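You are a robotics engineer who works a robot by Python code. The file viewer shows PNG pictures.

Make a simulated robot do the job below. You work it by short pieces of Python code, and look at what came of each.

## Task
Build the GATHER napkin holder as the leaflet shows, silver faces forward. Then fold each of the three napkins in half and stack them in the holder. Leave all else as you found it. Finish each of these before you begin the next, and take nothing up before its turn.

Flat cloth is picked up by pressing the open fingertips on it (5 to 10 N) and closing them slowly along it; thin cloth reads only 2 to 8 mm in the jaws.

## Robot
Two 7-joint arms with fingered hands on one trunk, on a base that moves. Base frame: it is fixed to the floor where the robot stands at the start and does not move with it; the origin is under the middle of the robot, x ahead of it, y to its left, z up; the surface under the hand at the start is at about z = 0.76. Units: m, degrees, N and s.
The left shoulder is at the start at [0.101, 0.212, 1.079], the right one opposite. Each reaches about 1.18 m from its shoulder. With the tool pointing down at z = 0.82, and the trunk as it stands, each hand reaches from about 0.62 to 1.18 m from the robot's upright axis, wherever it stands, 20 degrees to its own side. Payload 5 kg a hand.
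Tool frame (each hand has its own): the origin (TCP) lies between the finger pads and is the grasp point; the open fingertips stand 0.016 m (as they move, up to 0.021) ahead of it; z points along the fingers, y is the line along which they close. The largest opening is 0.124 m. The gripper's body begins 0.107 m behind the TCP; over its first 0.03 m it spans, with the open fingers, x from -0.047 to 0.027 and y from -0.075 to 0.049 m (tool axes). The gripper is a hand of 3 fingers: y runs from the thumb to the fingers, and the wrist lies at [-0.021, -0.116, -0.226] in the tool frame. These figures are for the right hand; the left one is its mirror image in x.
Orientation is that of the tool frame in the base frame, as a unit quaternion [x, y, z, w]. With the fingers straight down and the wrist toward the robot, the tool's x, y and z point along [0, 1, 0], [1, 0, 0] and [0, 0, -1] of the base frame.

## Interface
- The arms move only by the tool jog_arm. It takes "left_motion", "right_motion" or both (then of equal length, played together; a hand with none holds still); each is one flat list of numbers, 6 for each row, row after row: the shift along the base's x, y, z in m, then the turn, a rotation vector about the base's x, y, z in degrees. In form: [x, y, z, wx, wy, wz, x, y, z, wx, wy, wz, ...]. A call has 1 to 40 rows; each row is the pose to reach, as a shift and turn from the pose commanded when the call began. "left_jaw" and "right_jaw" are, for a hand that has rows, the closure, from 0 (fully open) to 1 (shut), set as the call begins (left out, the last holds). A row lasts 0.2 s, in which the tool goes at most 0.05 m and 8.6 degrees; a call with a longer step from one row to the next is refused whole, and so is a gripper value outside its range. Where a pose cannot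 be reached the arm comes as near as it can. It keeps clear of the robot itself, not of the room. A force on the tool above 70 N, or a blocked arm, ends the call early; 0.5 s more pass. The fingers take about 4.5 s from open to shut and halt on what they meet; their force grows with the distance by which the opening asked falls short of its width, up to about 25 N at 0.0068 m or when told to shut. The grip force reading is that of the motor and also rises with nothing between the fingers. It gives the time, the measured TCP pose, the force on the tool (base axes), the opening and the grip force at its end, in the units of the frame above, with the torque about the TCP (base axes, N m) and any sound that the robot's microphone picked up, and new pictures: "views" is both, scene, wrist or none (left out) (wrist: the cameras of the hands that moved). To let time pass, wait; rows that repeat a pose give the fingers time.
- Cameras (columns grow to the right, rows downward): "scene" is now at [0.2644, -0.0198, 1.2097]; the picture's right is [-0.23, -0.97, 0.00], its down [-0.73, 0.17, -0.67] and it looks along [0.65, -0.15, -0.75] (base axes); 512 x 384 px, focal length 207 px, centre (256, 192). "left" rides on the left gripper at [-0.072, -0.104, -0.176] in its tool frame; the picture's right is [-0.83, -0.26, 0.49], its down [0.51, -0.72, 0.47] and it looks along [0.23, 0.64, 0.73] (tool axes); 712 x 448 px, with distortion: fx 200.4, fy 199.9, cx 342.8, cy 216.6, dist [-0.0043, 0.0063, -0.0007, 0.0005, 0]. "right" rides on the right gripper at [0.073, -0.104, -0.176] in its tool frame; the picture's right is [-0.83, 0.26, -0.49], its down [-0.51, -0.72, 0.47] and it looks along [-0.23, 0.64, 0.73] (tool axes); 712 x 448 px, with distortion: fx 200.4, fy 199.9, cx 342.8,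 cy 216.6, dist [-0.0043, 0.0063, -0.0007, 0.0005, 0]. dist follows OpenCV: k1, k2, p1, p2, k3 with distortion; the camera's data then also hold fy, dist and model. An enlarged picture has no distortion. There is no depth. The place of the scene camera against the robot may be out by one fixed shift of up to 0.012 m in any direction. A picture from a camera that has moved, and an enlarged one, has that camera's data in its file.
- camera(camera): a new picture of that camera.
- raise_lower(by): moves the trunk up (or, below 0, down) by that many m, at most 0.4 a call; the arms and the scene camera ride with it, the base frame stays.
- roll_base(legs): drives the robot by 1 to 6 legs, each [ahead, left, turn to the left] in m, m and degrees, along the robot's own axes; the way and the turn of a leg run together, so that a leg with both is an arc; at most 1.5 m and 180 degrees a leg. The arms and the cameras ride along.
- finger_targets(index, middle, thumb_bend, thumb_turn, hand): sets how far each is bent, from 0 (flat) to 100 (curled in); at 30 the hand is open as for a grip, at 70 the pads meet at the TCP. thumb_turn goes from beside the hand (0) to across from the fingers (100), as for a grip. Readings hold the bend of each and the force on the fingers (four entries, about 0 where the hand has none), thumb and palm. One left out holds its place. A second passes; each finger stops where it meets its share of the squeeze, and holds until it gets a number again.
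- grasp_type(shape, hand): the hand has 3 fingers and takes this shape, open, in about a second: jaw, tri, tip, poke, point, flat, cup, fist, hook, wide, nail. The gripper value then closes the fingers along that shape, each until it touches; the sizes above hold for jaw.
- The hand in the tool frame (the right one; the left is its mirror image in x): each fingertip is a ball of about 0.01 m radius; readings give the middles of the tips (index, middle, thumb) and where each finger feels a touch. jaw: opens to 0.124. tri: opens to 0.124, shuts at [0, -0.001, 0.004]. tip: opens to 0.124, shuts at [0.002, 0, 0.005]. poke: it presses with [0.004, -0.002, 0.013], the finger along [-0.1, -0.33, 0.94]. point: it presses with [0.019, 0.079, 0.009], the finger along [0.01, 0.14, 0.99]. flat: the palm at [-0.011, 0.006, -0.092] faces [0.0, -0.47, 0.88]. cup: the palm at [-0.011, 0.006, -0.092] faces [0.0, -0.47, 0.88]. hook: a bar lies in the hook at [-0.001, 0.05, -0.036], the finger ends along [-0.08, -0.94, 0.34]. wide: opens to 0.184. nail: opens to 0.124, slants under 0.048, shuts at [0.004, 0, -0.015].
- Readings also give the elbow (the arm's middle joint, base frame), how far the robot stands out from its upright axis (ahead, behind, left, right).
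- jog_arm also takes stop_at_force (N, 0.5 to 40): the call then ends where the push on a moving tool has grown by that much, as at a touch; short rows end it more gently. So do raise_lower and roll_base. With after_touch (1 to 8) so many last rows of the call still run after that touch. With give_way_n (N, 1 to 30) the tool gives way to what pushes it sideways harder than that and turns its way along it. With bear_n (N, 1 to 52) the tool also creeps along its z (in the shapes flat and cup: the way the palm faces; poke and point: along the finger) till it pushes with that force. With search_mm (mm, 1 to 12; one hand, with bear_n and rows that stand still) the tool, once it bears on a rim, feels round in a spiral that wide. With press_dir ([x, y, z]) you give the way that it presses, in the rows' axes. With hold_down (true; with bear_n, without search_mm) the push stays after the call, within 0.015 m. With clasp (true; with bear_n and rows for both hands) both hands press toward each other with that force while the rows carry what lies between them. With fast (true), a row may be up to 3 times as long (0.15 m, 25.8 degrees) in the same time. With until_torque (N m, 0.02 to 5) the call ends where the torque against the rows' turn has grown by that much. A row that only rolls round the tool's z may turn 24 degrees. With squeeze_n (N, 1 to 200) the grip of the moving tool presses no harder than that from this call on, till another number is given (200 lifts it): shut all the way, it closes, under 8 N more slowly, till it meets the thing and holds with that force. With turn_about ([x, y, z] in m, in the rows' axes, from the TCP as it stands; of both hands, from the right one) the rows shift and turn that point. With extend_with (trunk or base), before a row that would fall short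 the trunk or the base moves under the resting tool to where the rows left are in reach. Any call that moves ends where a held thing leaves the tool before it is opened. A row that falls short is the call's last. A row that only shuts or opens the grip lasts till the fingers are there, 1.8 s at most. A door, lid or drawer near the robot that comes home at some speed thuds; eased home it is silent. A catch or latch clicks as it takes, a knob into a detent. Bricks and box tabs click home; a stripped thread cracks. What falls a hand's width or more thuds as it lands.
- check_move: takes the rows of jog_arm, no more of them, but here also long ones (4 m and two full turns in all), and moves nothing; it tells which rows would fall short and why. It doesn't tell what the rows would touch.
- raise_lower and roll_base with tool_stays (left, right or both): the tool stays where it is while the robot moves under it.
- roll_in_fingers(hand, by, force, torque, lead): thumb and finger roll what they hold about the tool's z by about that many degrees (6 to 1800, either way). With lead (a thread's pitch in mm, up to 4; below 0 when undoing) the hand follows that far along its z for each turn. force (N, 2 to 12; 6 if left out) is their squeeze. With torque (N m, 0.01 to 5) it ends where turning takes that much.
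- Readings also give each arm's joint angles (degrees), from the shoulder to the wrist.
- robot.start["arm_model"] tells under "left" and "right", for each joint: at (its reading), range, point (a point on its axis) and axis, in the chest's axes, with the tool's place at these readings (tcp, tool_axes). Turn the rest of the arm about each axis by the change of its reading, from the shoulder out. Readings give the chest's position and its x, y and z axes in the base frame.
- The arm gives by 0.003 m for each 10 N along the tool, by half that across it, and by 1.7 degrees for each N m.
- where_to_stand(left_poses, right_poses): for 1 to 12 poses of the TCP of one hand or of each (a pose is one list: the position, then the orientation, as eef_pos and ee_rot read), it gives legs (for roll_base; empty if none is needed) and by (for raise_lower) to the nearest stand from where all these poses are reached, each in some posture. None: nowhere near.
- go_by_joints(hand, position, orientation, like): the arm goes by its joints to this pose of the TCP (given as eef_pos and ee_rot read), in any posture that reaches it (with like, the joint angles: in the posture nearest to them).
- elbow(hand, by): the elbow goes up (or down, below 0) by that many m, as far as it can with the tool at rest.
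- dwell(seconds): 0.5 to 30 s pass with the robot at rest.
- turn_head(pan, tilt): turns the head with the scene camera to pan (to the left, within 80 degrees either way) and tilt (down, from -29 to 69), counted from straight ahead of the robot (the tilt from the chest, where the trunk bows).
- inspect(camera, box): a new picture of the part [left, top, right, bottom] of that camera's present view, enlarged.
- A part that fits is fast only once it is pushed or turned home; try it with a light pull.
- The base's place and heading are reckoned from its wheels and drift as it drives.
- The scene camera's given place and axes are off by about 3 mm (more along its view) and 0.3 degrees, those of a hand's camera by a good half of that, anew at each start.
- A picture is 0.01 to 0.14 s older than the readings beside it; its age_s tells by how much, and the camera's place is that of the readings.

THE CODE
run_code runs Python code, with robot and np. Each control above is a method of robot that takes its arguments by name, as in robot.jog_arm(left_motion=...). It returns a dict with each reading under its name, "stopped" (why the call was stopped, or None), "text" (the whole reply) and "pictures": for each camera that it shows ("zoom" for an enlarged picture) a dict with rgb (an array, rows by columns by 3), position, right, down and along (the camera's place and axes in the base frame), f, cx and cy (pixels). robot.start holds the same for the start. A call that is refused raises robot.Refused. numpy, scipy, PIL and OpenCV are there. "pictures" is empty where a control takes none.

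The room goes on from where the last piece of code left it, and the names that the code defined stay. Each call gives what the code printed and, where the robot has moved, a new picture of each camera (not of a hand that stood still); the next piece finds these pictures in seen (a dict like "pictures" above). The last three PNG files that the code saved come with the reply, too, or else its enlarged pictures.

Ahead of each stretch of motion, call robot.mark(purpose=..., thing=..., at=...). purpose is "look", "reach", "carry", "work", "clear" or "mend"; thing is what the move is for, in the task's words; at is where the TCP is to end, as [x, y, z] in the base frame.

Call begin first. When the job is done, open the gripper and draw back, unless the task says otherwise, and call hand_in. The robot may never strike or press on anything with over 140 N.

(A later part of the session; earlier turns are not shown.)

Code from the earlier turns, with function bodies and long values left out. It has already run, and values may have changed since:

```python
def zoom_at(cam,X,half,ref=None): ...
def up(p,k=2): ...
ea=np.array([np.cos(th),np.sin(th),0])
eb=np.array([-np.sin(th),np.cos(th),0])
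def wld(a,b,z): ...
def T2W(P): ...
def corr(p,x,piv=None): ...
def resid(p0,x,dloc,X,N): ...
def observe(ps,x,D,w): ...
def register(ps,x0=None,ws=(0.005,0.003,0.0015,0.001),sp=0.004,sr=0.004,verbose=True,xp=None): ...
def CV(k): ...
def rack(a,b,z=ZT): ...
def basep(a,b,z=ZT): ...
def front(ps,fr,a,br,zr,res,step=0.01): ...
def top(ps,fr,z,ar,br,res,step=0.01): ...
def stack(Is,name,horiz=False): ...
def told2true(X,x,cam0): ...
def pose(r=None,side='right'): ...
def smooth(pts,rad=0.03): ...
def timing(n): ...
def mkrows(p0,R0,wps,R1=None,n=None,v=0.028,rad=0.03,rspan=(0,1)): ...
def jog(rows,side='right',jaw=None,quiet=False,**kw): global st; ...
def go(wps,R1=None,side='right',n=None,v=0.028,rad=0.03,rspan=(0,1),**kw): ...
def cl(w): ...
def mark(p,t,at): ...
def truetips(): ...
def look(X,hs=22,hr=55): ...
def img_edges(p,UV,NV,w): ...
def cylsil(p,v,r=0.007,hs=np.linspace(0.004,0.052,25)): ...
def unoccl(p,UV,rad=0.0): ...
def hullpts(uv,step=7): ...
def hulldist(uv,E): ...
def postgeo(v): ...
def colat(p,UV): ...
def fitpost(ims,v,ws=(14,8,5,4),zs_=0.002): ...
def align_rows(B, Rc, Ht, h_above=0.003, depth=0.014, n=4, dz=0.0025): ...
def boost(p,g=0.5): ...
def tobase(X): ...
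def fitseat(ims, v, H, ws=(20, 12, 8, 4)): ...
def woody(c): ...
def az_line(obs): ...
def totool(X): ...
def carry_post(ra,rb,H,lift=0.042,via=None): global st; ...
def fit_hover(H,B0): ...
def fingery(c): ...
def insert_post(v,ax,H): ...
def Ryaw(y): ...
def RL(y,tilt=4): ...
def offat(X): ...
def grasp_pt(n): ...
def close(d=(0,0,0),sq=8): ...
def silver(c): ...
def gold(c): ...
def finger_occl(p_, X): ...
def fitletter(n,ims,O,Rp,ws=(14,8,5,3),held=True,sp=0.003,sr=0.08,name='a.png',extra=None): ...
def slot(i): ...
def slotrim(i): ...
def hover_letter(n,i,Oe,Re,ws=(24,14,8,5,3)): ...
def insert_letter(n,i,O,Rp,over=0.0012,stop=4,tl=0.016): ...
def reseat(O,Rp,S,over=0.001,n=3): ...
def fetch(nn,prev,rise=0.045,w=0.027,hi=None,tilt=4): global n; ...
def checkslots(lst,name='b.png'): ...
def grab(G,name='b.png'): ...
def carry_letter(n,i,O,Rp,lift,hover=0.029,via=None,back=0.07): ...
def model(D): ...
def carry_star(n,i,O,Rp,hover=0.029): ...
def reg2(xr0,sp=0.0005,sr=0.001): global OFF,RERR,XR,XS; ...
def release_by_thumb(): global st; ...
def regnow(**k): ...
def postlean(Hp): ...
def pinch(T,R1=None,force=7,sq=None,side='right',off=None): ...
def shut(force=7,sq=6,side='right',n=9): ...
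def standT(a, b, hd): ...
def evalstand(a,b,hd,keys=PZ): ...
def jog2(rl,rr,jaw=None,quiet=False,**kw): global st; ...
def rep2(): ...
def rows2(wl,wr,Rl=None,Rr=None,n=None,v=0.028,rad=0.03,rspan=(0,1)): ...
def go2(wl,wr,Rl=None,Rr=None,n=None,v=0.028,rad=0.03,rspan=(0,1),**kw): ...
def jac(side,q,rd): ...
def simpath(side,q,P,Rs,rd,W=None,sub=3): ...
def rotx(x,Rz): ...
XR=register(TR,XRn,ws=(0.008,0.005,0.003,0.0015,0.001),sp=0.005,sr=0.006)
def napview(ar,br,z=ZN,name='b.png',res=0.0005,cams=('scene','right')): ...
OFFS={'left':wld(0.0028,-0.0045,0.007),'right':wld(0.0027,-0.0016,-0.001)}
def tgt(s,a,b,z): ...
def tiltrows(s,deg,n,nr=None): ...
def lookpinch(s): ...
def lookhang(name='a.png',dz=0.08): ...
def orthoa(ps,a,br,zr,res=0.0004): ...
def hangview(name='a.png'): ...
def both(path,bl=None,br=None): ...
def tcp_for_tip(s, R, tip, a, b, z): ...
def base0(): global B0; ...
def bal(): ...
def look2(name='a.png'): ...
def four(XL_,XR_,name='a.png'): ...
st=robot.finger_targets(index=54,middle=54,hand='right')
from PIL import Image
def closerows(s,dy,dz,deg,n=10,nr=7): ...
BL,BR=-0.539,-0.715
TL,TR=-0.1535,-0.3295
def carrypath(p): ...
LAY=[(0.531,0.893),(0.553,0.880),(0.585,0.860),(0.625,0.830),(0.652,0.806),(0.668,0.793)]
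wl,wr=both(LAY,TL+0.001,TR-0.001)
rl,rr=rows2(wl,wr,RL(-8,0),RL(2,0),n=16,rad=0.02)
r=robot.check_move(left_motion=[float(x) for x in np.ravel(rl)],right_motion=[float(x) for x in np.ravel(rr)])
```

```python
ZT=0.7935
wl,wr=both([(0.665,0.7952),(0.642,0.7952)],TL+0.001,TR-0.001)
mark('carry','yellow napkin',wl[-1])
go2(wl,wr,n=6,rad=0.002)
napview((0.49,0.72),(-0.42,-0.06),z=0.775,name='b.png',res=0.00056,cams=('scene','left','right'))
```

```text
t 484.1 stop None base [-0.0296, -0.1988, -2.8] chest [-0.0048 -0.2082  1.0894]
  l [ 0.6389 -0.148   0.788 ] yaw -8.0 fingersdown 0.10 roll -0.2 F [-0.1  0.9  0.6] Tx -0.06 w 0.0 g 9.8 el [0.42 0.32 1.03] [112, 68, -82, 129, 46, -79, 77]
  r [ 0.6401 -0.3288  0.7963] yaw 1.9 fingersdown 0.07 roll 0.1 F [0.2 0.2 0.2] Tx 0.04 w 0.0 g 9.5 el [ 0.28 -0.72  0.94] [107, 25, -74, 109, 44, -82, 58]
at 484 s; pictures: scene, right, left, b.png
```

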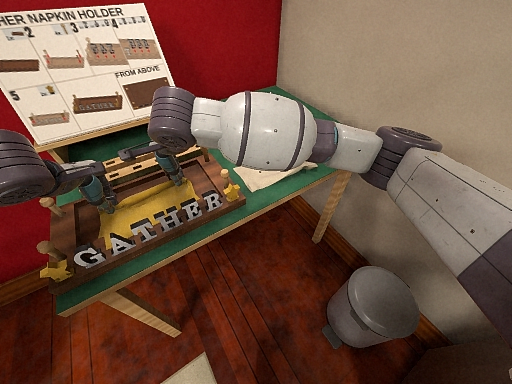

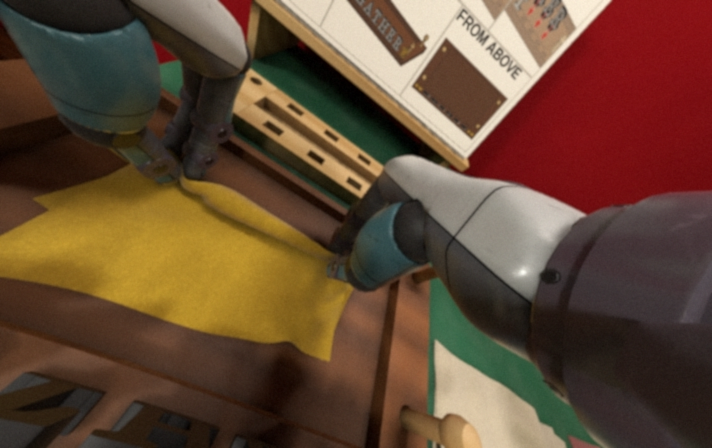

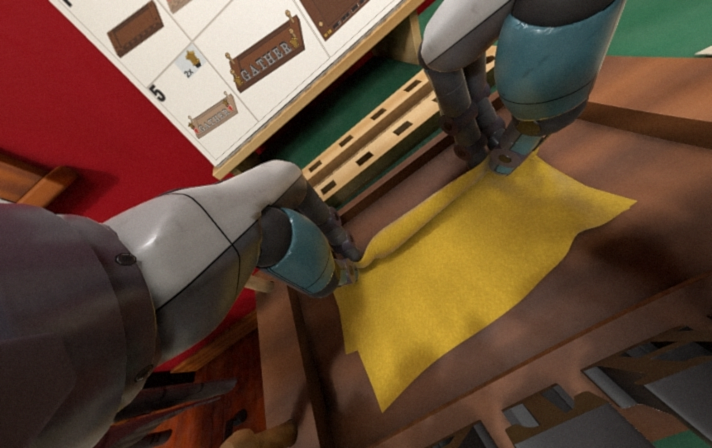

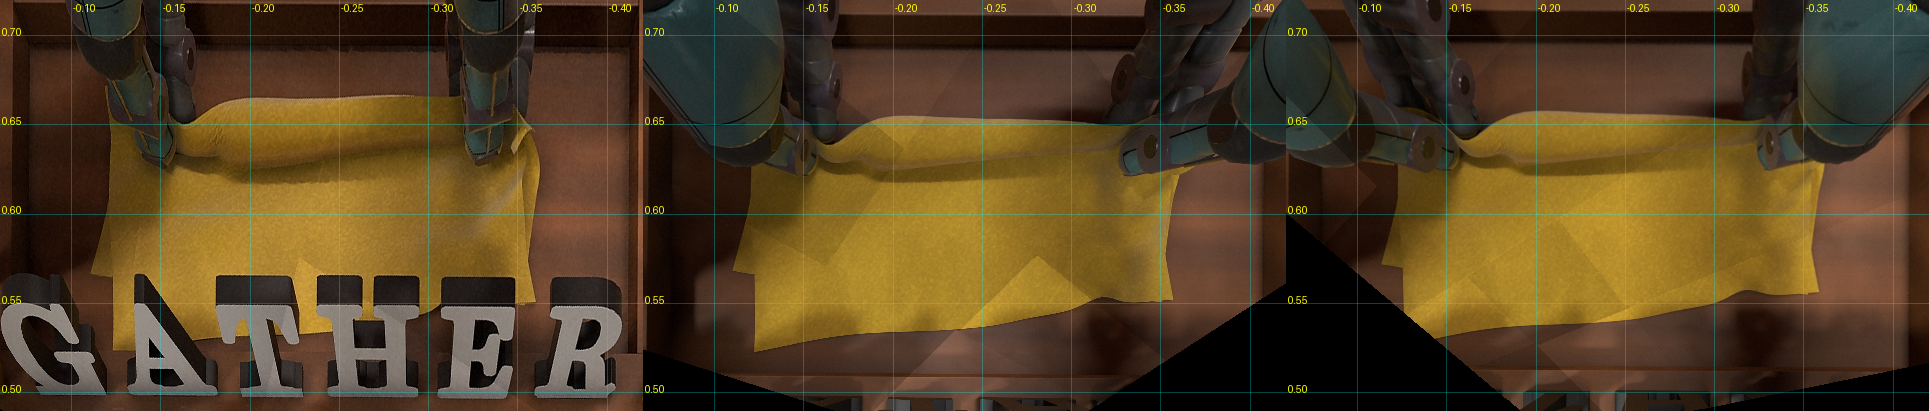

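```python
mark('clear','yellow napkin',tgt('left',0.645,TL,0.845))
def release_rows(da=0.004,up=0.05,nopen=5,nup=5):
    A_=wld(1,0,0)-wld(0,0,0)
    rows=[np.r_[A_*da*(i+1)/nopen+[0,0,0.0004*(i+1)],0,0,0] for i in range(nopen)]
    rows+=[np.r_[A_*da+[0,0,0.002+(up-0.002)*u],0,0,0] for u in (1-np.cos(np.pi*np.arange(1,nup+1)/nup))/2]
    return np.array(rows)
R_=release_rows()
jog2(R_,R_,jaw=(cl(0.034),cl(0.034)))
napview((0.49,0.72),(-0.42,-0.06),z=0.777,name='b.png',res=0.00056,cams=('scene','left','right'))
```

```text
t 487.3 stop None base [-0.0296, -0.1989, -2.8] chest [-0.0051 -0.2083  1.0898]
  l [ 0.6425 -0.1478  0.8378] yaw -7.9 fingersdown 0.10 roll -0.2 F [0.  0.8 0.1] Tx -0.01 w 0.0325 g 0.0 el [0.42 0.32 1.04] [116, 68, -80, 129, 52, -82, 74]
  r [ 0.6427 -0.3287  0.8458] yaw 1.9 fingersdown 0.07 roll 0.1 F [-0.  -0.1  0. ] Tx 0.01 w 0.0328 g 0.1 el [ 0.29 -0.71  0.96] [110, 24, -72, 109, 48, -86, 57]
at 487 s; pictures: scene, right, left, b.png
```

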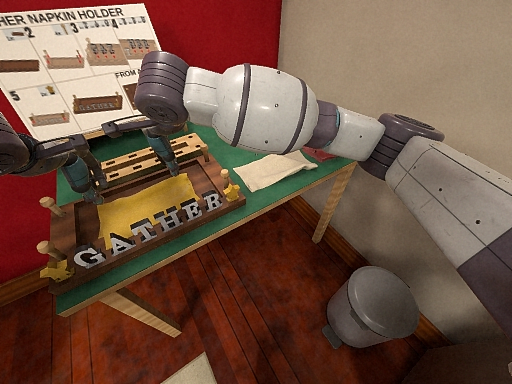

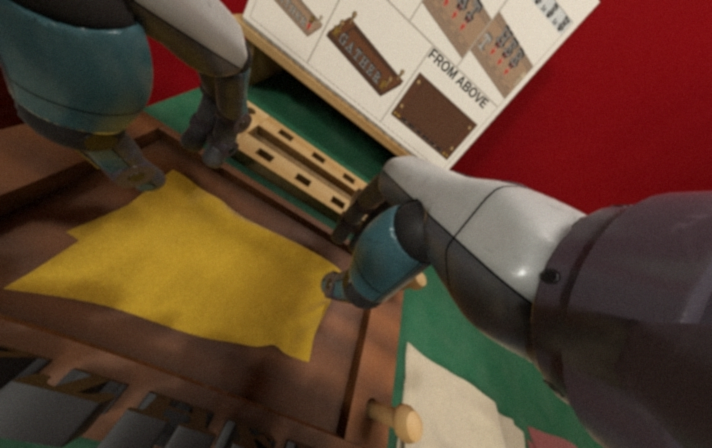

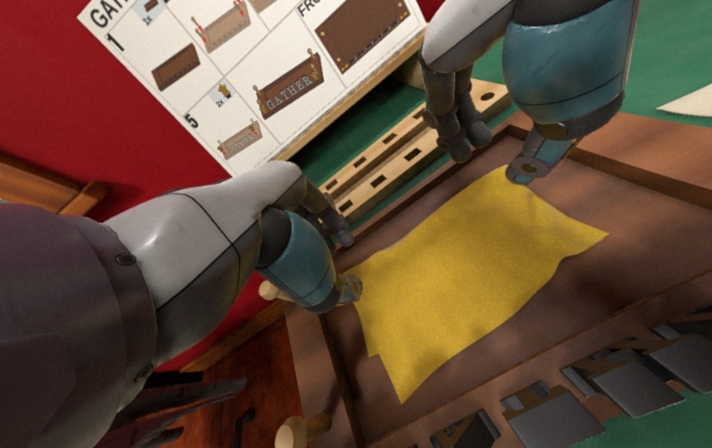

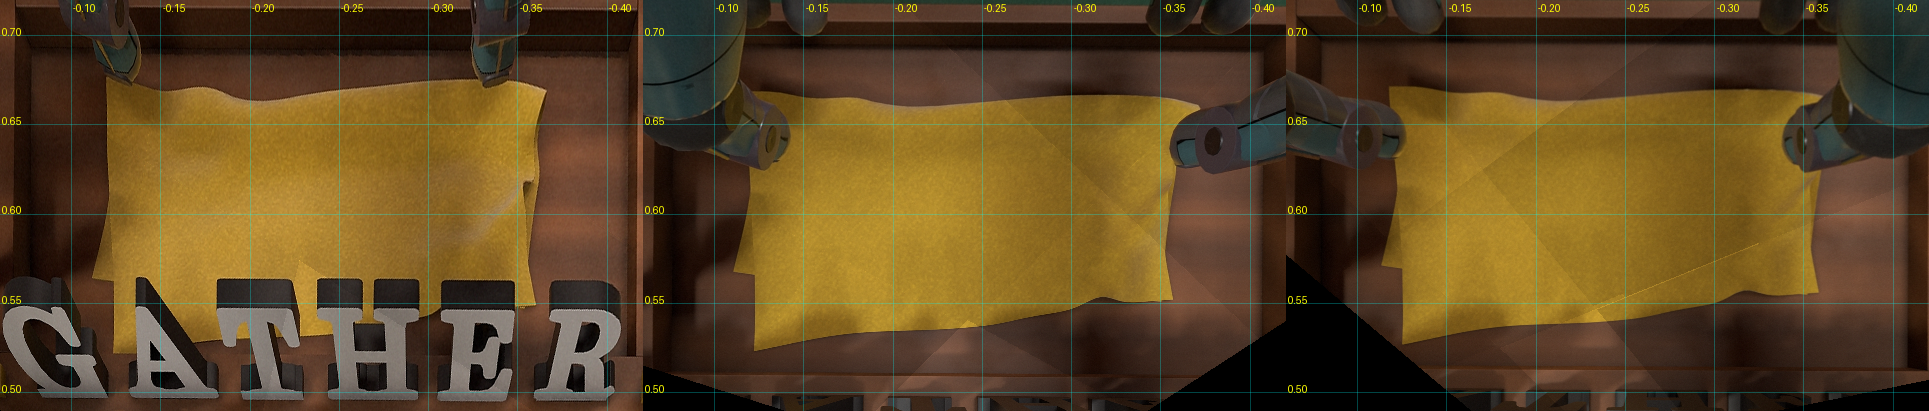

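```python
Rl=RL(-8,-4)
M=Rl.as_matrix(); print('fingersdown',np.degrees(np.arcsin(-M[2,1])))
p0=tgt('left',0.599,-0.147,ZT+0.003)
mark('reach','yellow napkin',p0)
go([tgt('left',0.603,-0.147,0.825),p0],Rl,'left',n=6,rad=0.015)
base0()
mark('work','yellow napkin',tgt('left',0.639,-0.141,ZT))
jog(np.zeros((4,6)),'left',bear_n=2.5)
d=wld(0.028,0.005,0)-wld(0,0,0)
jog([np.r_[d*u,0,0,0] for u in np.arange(1,8)/7],'left',bear_n=2.5)
rep2()
napview((0.49,0.72),(-0.42,-0.06),z=0.777,name='b.png',res=0.00056,cams=('scene','left','right'))
```

```text
fingersdown 4.000000000000001
t 489.0 stop None | tcp [ 0.5962 -0.1419  0.7891] rot [ 0.5  3.7 -7.9] | F [-0.4  0.6  0.3] w 0.0325 g 0.1 [0.1, 0.0, 0.1, 0.0, 0.0, 0.0]
    left joints allow a turn about the tool's z of [240.0, -40.0]
t 490.1 stop None | tcp [ 0.5961 -0.1416  0.786 ] rot [ 0.5  3.7 -7.8] | F [-0.2  0.7  0.2] w 0.0325 g 0.0 [0.1, 0.0, 0.0, 0.0, 0.1, 0.1]
    left joints allow a turn about the tool's z of [240.0, -40.0]
t 492.0 stop None | tcp [ 0.6239 -0.1372  0.7823] rot [ 0.5  3.7 -7.9] | F [-0.5  1.1  2.6] w 0.0345 g 0.2 [0.1, 0.0, 0.0, 0.0, 0.0, 0.0]
    left joints allow a turn about the tool's z of [240.0, -50.0]
t 492.0 stop None base [-0.0296, -0.1988, -2.8] chest [-0.0051 -0.2082  1.0901]
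  l [ 0.6239 -0.1372  0.7823] yaw -7.9 fingersdown 3.72 roll 0.3 F [-0.5  1.1  2.6] Tx -0.06 w 0.0345 g 0.2 el [0.42 0.32 1.03] [111, 68, -82, 129, 50, -80, 76]
  r [ 0.6429 -0.3285  0.8458] yaw 1.9 fingersdown 0.07 roll 0.1 F [-0.1  0.   0.1] Tx 0.01 w 0.0328 g 0.1 el [ 0.29 -0.71  0.96] [110, 24, -72, 109, 48, -86, 57]
at 492 s; pictures: scene, left, b.png
```

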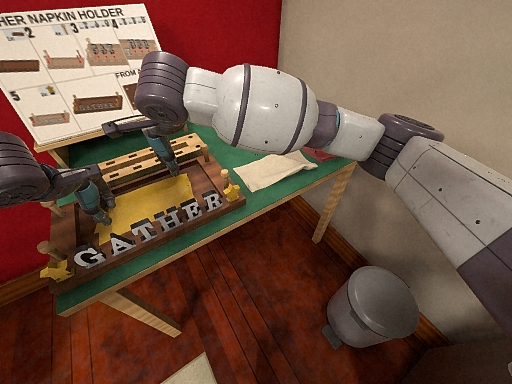

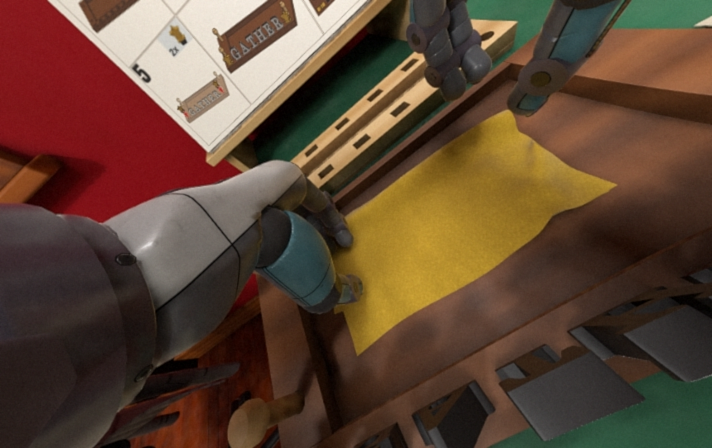

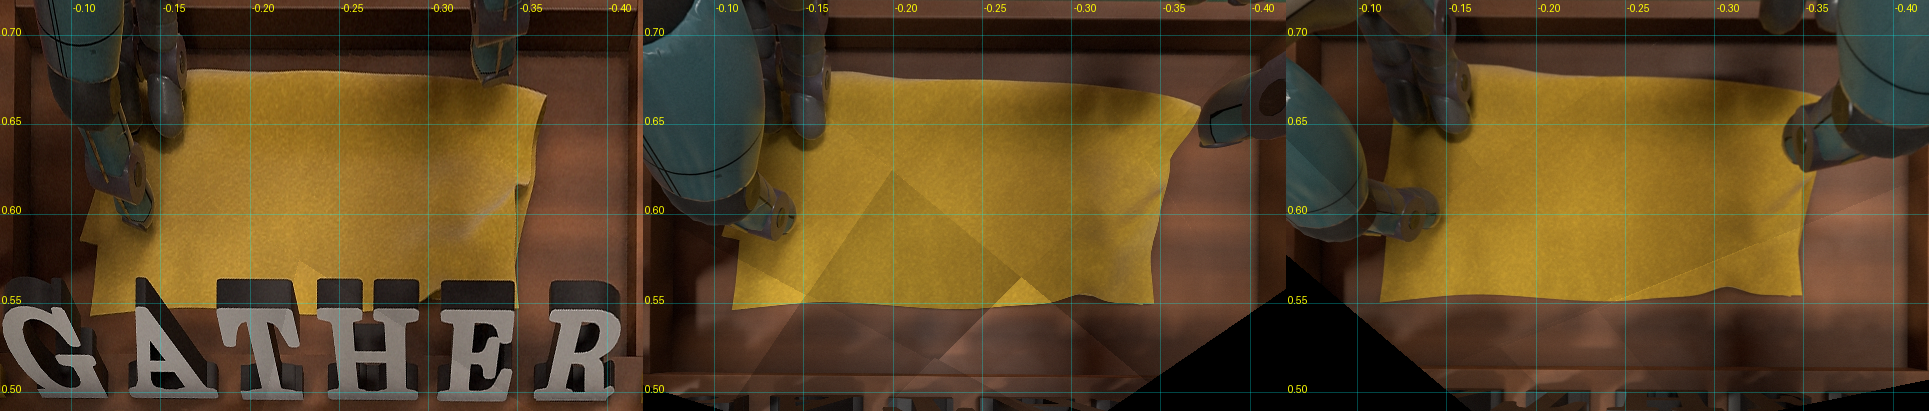

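```python
p,R=pose(st,'left'); M=R.as_matrix(); pt=p+OFFS['left']
z=corr(zoom_at('right',pt+[0,0,0.04],200),XR)
import cv2
ys=np.arange(-0.13,0.07,0.0003); zs=np.arange(-0.14,0.03,0.0003)
Y,Zz=np.meshgrid(ys,zs); P=pt+Y[...,None]*M[:,1]+Zz[...,None]*M[:,2]
d=P-np.array(z['position']); w=d@np.array(z['along']); u=z['cx']+z['f']*(d@np.array(z['right']))/w; v=z['cy']+z['f']*(d@np.array(z['down']))/w
I=cv2.remap(z['rgb'],u.astype('f'),v.astype('f'),cv2.INTER_LINEAR).copy()
for y in np.arange(-0.12,0.07,0.02):
    c=int((y-ys[0])/0.0003); cv2.line(I,(c,0),(c,I.shape[0]),(0,255,255),1); cv2.putText(I,f'{y:.2f}',(c,12),0,0.4,(255,255,0))
for q in np.arange(-0.12,0.03,0.02):
    c=int((q-zs[0])/0.0003); cv2.line(I,(0,c),(I.shape[1],c),(0,255,255),1); cv2.putText(I,f'{q:.2f}',(0,c),0,0.4,(255,255,0))
Image.fromarray(I).save('a.png')
napview((0.52,0.71),(-0.25,-0.08),z=0.772,name='b.png',res=0.0003,cams=('scene','right'))
print(st['left_fingertips'])
```

```text
[[-0.0084, 0.0264, 0.0061], [0.0163, 0.0262, 0.0047], [-0.0003, -0.0283, 0.0032]]
at 492 s; pictures: a.png, b.png
```

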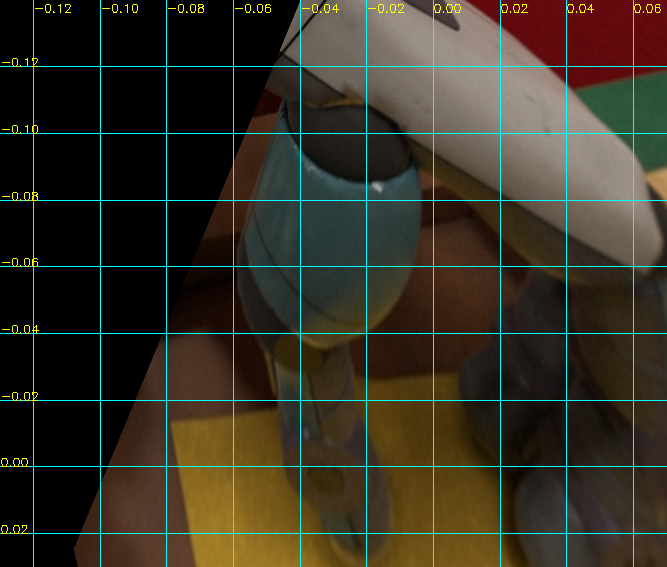

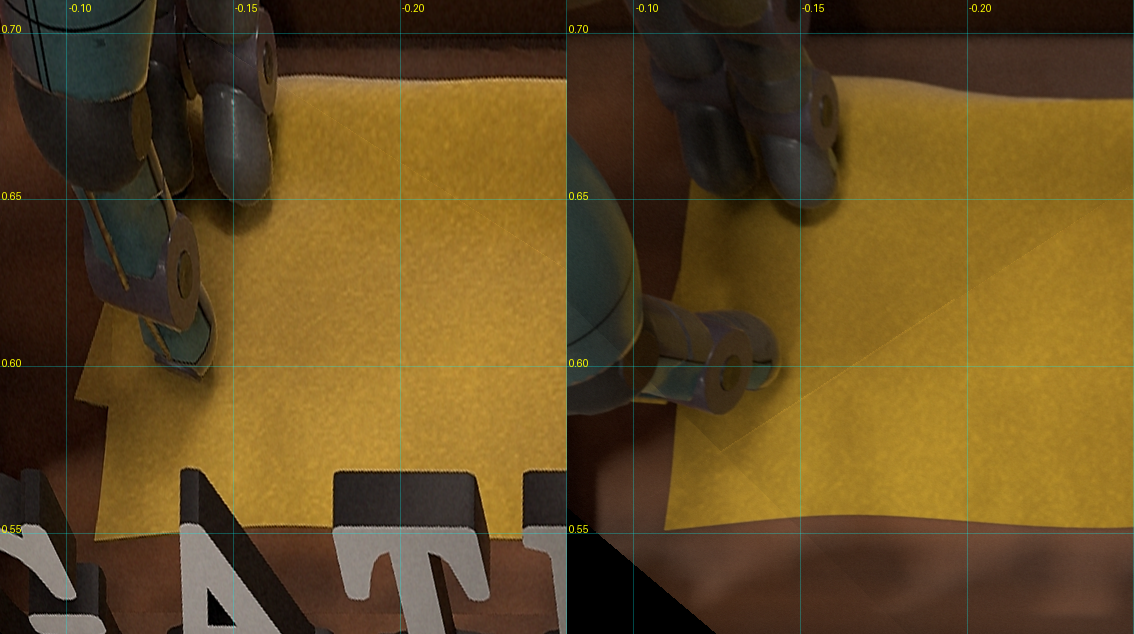

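```python
Rl=RL(-38,7); th=np.array([-0.0003,-0.0283,0.0032])
p0=tcp_for_tip('left',Rl,th,0.5575,-0.126,0.7825)
p,_=pose(st,'left')
mark('reach','yellow napkin',p0)
rows=mkrows(*pose(st,'left'),[p+[0,0,0.022],p0+[0,0,0.022],p0],Rl,9,0.028,0.012,(0.1,0.85))
print(robot.check_move(left_motion=[float(x) for x in np.ravel(rows)])['text'][:120])
jog(rows,'left'); base0()
mark('work','yellow napkin',p0+0.03*ea)
jog(np.zeros((4,6)),'left',bear_n=2.0); bal()
napview((0.52,0.71),(-0.25,-0.08),z=0.772,name='b.png',res=0.0003,cams=('scene','right'))
```

```text
every row is in reach
left fingertips at the last pose, as now bent (base frame): [[0.614, 0.013, 0.779], [0.623, 0.035,
t 494.2 stop None | tcp [ 0.5759 -0.1383  0.7841] rot [ -2.4  -6.7 -38.2] | F [-0.2  1.7  7.7] w 0.0335 g 0.0 [0.0, 0.0, 0.0, 0.0, 6.2, 0.0]
    left joints allow a turn about the tool's z of [200.0, -100.0]
t 495.1 stop None | tcp [ 0.5765 -0.1381  0.7846] rot [ -2.3  -6.7 -38.2] | F [1.2 0.9 2.5] w 0.0325 g 0.1 [0.0, 0.0, 0.0, 0.0, 1.7, 0.0]
    left joints allow a turn about the tool's z of [200.0, -100.0]
   left Fz -5.2 cop y mm -82 [[-0.0085, 0.027, 0.0048], [0.0163, 0.0262, 0.0047], [0.0001, -0.0282, 0.0041]] [0.0, 0.0, 0.0, 0.0, 1.7, 0.0] [0.16, 1.23, 4.18]
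   right Fz 0.1 cop y mm -44 [[0.0087, 0.0261, 0.004], [-0.0156, 0.0255, 0.0048], [0.0005, -0.0279, 0.0038]] [0.0, 0.1, 0.0, 0.0, 0.0, 0.0] [-0.04, 0.02, 0.12]
at 495 s; pictures: scene, left, b.png
```

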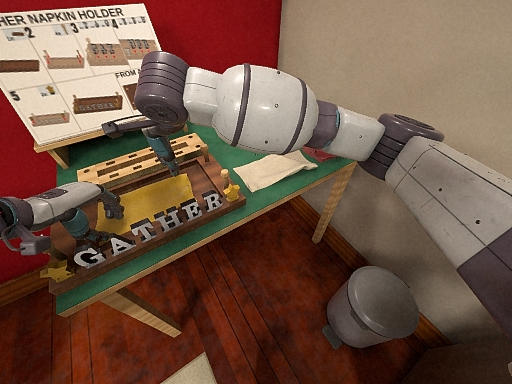

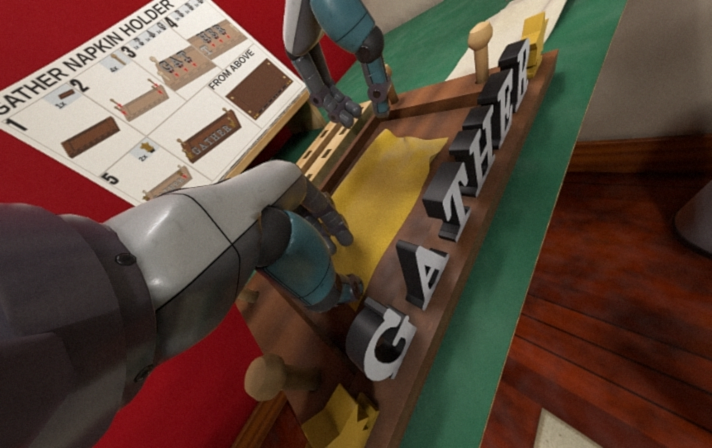

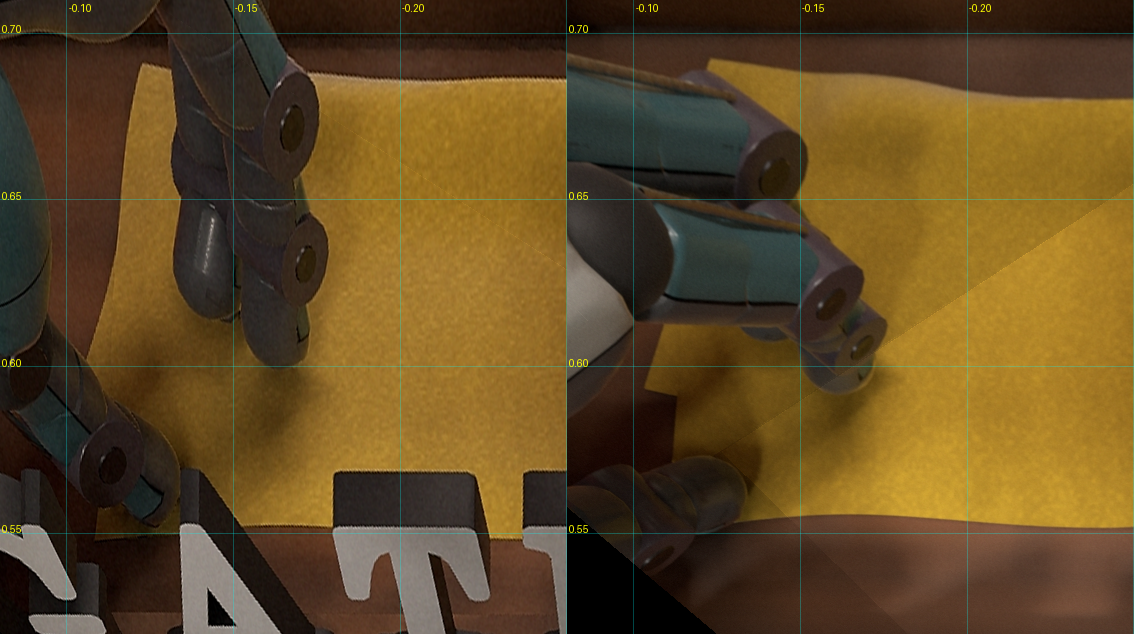

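```python
d=0.030*ea
jog([np.r_[d*u,0,0,0] for u in np.arange(1,8)/7],'left',bear_n=2.0)
napview((0.52,0.71),(-0.27,-0.08),z=0.772,name='b.png',res=0.0003,cams=('scene','right','left'))
```

```text
t 497.0 stop None | tcp [ 0.6062 -0.1387  0.7846] rot [ -2.3  -6.7 -38.2] | F [-0.6  0.5  2. ] w 0.0325 g 0.0 [0.0, 0.0, 0.1, 0.0, 1.3, 0.0]
    left joints allow a turn about the tool's z of [220.0, -90.0]
at 497 s; pictures: scene, left, b.png
```

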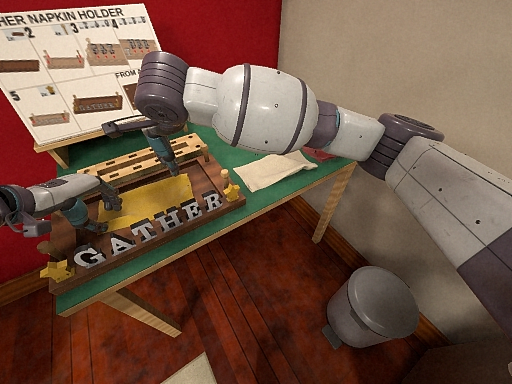

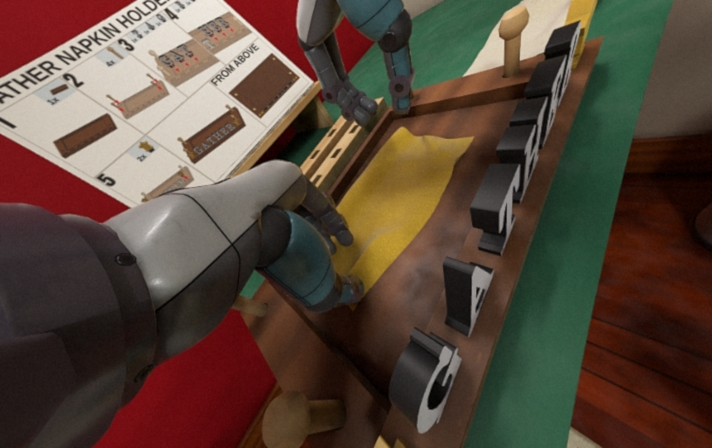

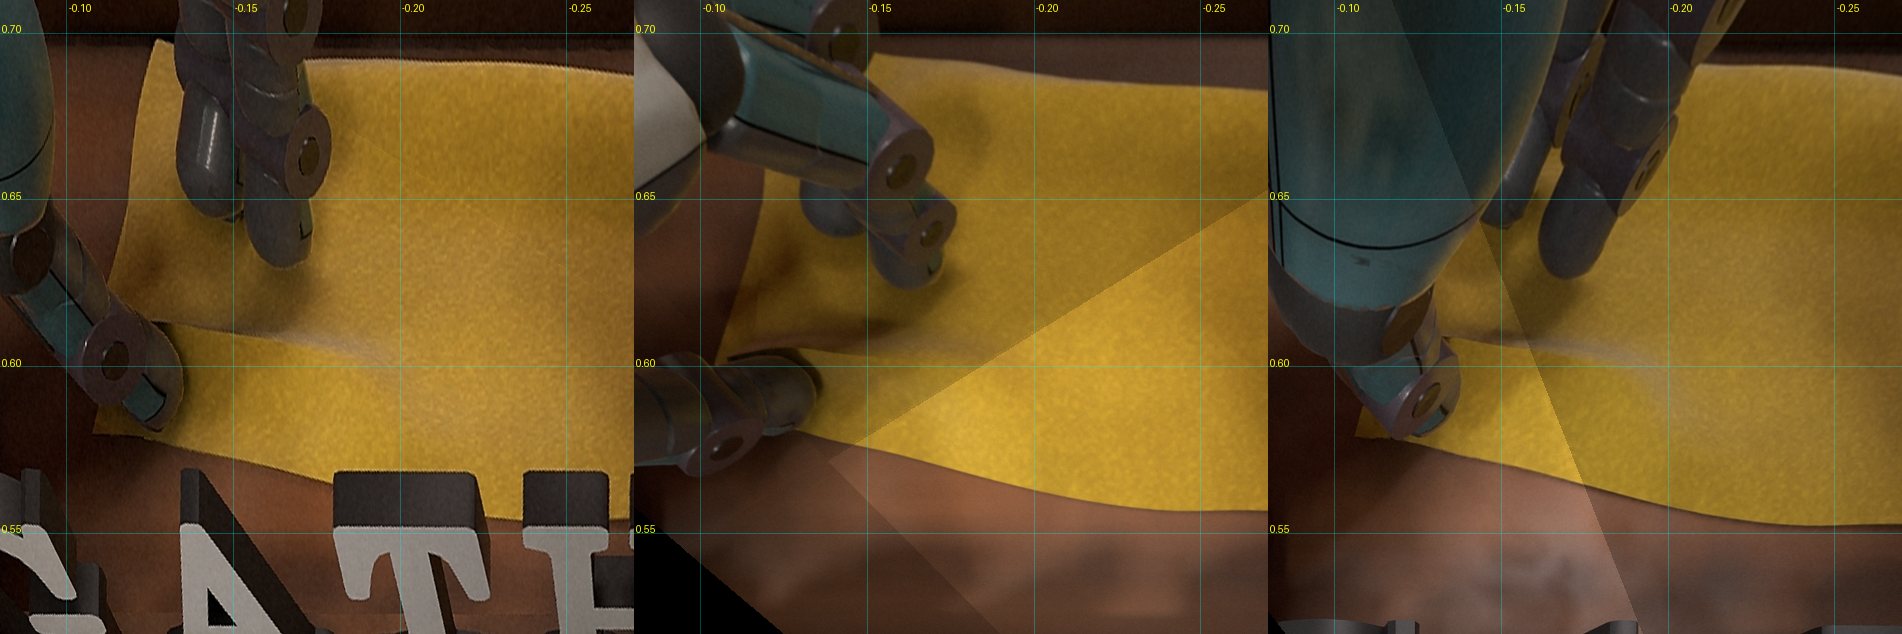

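```python
c=wld(0.61,-0.135,0.775)
a=zoom_at('scene',c,36); b=zoom_at('right',c,90); d_=zoom_at('left',c,90)
stack([up(a,1.3)['rgb'],b['rgb']],'a.png',True); Image.fromarray(d_['rgb']).save('b.png')
```

```text
at 497 s; pictures: a.png, b.png
```

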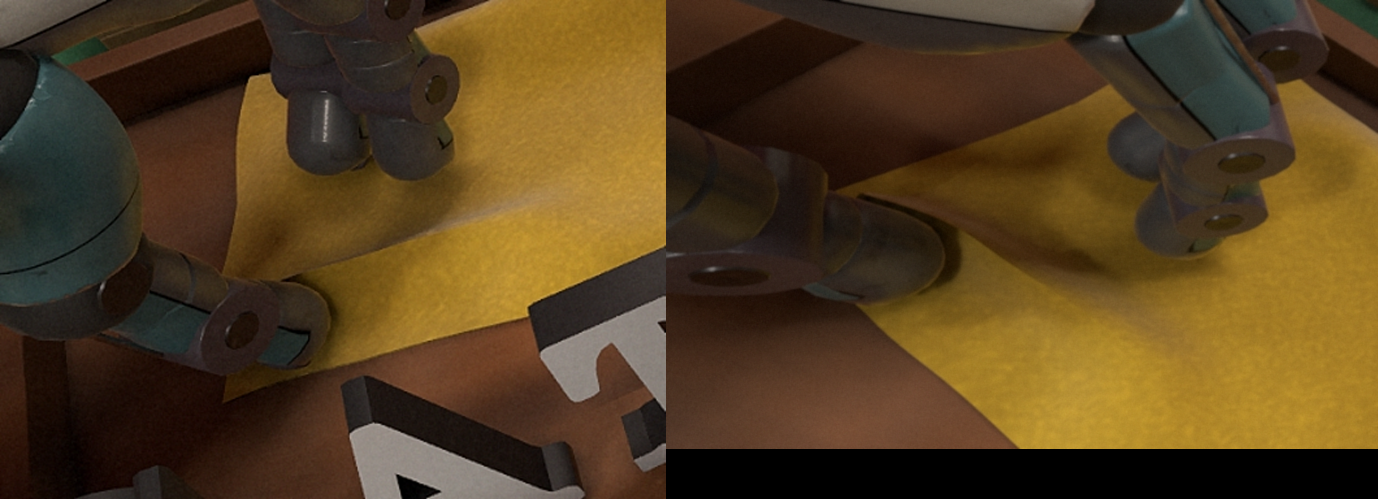

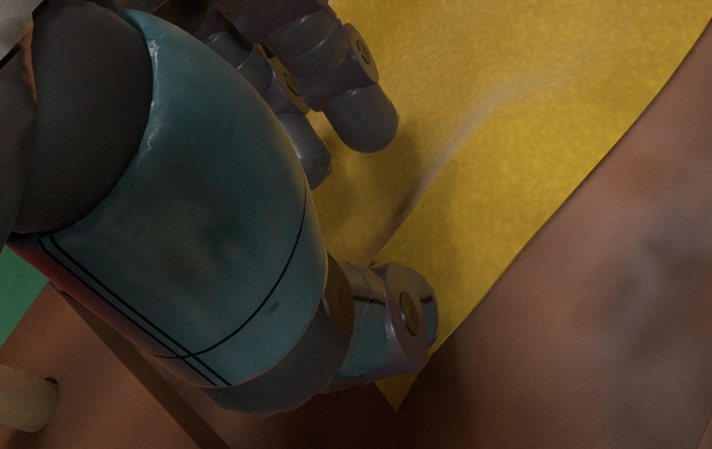

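```python
mark('mend','yellow napkin',pose(st,'left')[0]-0.037*ea-0.014*eb)
rows=[]
for u in np.arange(1,9)/8:
    rows.append(np.r_[-0.037*u*ea-0.014*u**1.5*eb,0,0,-10*u])
p,R=pose(st,'left'); th=np.array(st['left_fingertips'][2])
jog(rows,'left',bear_n=2.0,turn_about=[float(x) for x in R.apply(th)])
napview((0.52,0.71),(-0.27,-0.08),z=0.772,name='b.png',res=0.0003,cams=('scene','right','left'))
```

```text
t 499.1 stop None | tcp [ 0.5665 -0.1554  0.7842] rot [ -3.1  -6.1 -48. ] | F [0.6 0.7 3.3] w 0.0338 g 0.0 [0.0, 0.0, 0.1, 0.1, 1.5, 0.1]
    left joints allow a turn about the tool's z of [190.0, -110.0]
at 499 s; pictures: scene, left, b.png
```

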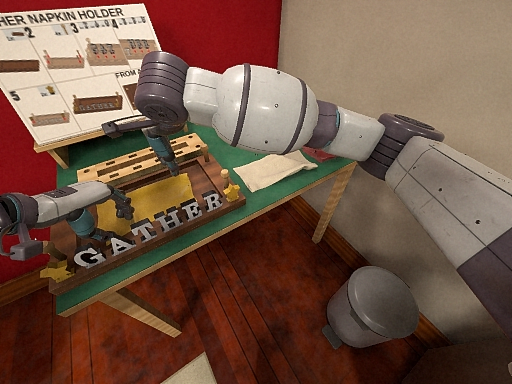

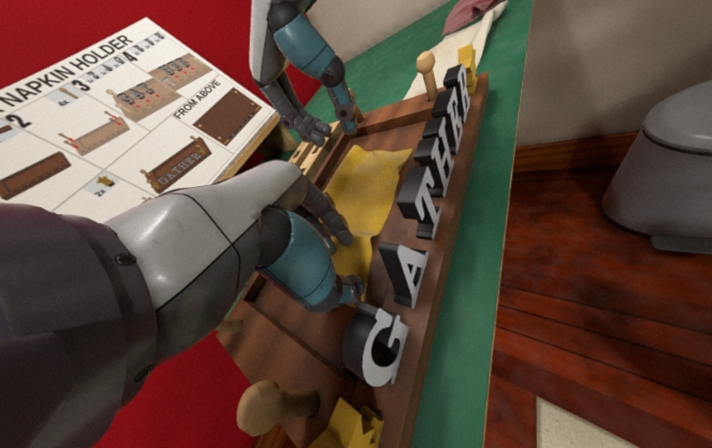

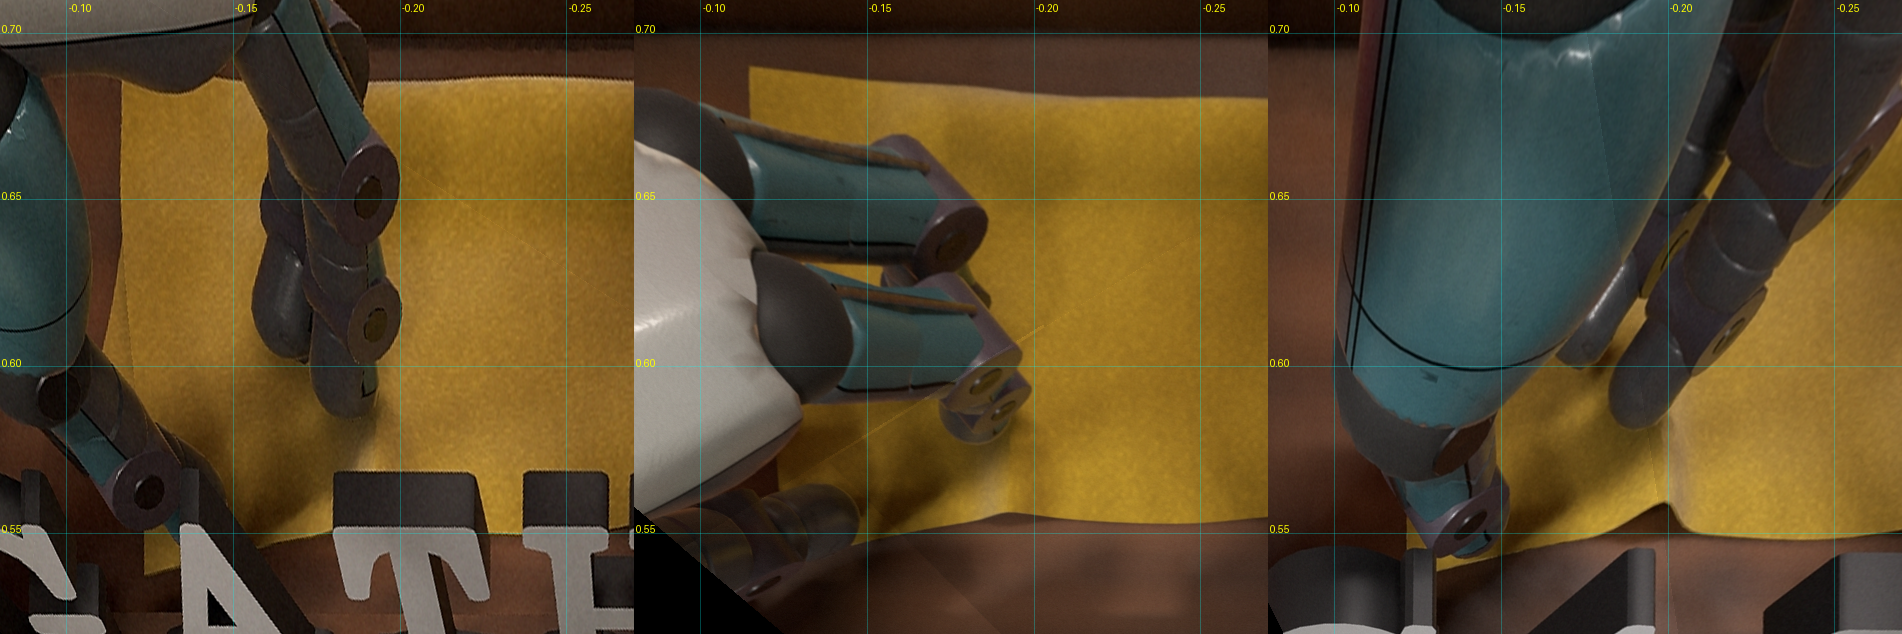

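```python
Rl=RL(-33,0)
p1=tcp_for_tip('left',Rl,th,0.596,-0.112,0.805)
p,_=pose(st,'left')
mark('mend','yellow napkin',p1)
go([p+[0,0,0.014]+0.002*ea,p1],Rl,'left',n=5,rad=0.01)
napview((0.52,0.71),(-0.23,-0.07),z=0.771,name='b.png',res=0.00027,cams=('scene','right','left'))
```

```text
t 500.6 stop None | tcp [ 0.6168 -0.1226  0.8017] rot [  0.1  -0.2 -33.2] | F [-0.1  0.8  0.5] w 0.0333 g 0.1 [0.0, 0.0, 0.0, 0.1, 0.1, 0.0]
    left joints allow a turn about the tool's z of [220.0, -80.0]
at 501 s; pictures: scene, left, b.png
```

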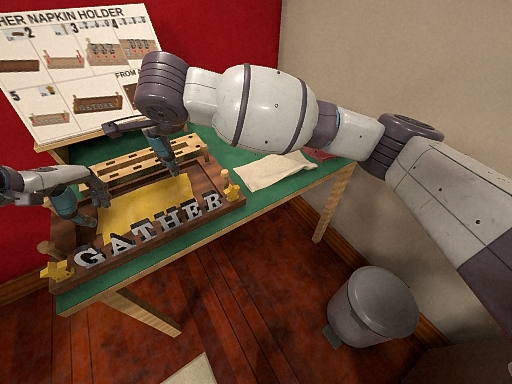

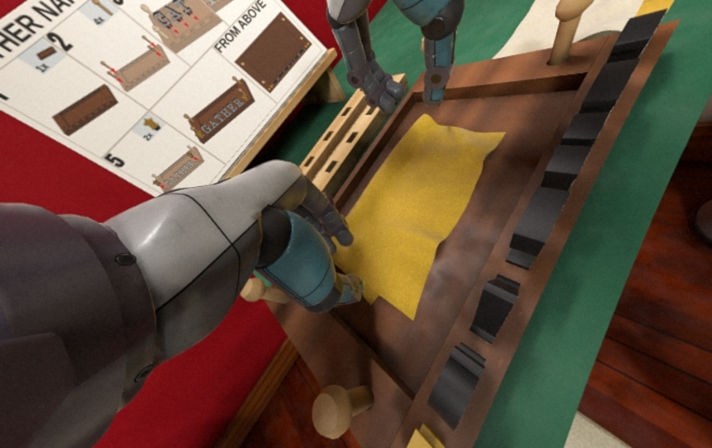

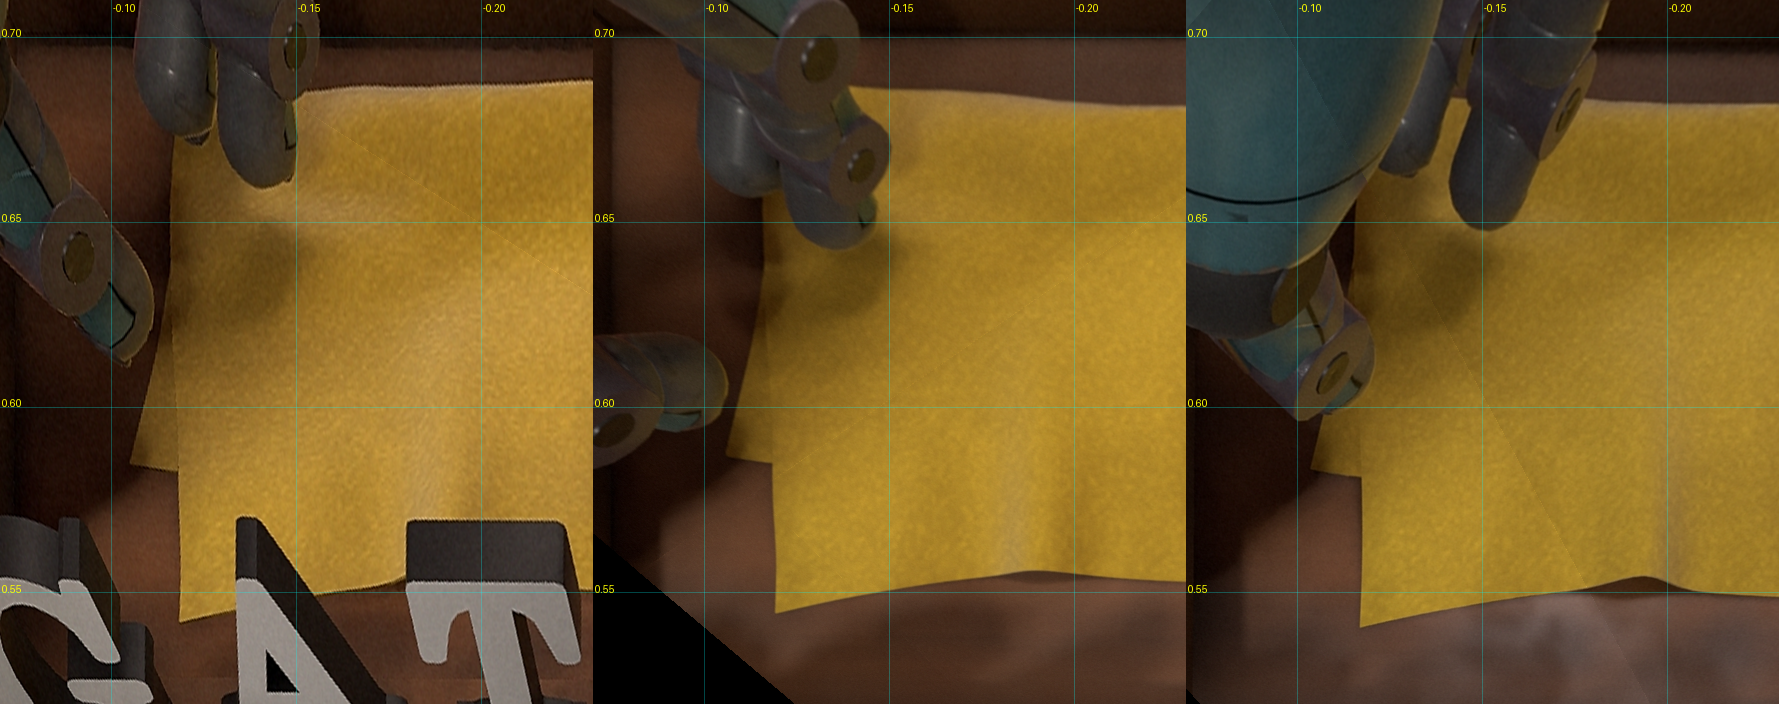

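```python
Rl=RL(-33,0)
p1=tcp_for_tip('left',Rl,th,0.592,-0.110,0.7865)
mark('mend','yellow napkin',p1)
go([p1],Rl,'left',n=3); base0()
napview((0.55,0.67),(-0.17,-0.08),z=0.771,name='b.png',res=0.00016,cams=('scene','right','left'))
```

```text
t 501.6 stop None | tcp [ 0.613  -0.1213  0.7832] rot [  0.1  -0.2 -33.2] | F [-0.   0.6  0.3] w 0.0333 g 0.1 [0.0, 0.0, 0.1, 0.0, 0.0, 0.1]
    left joints allow a turn about the tool's z of [220.0, -80.0]
at 502 s; pictures: scene, left, b.png
```

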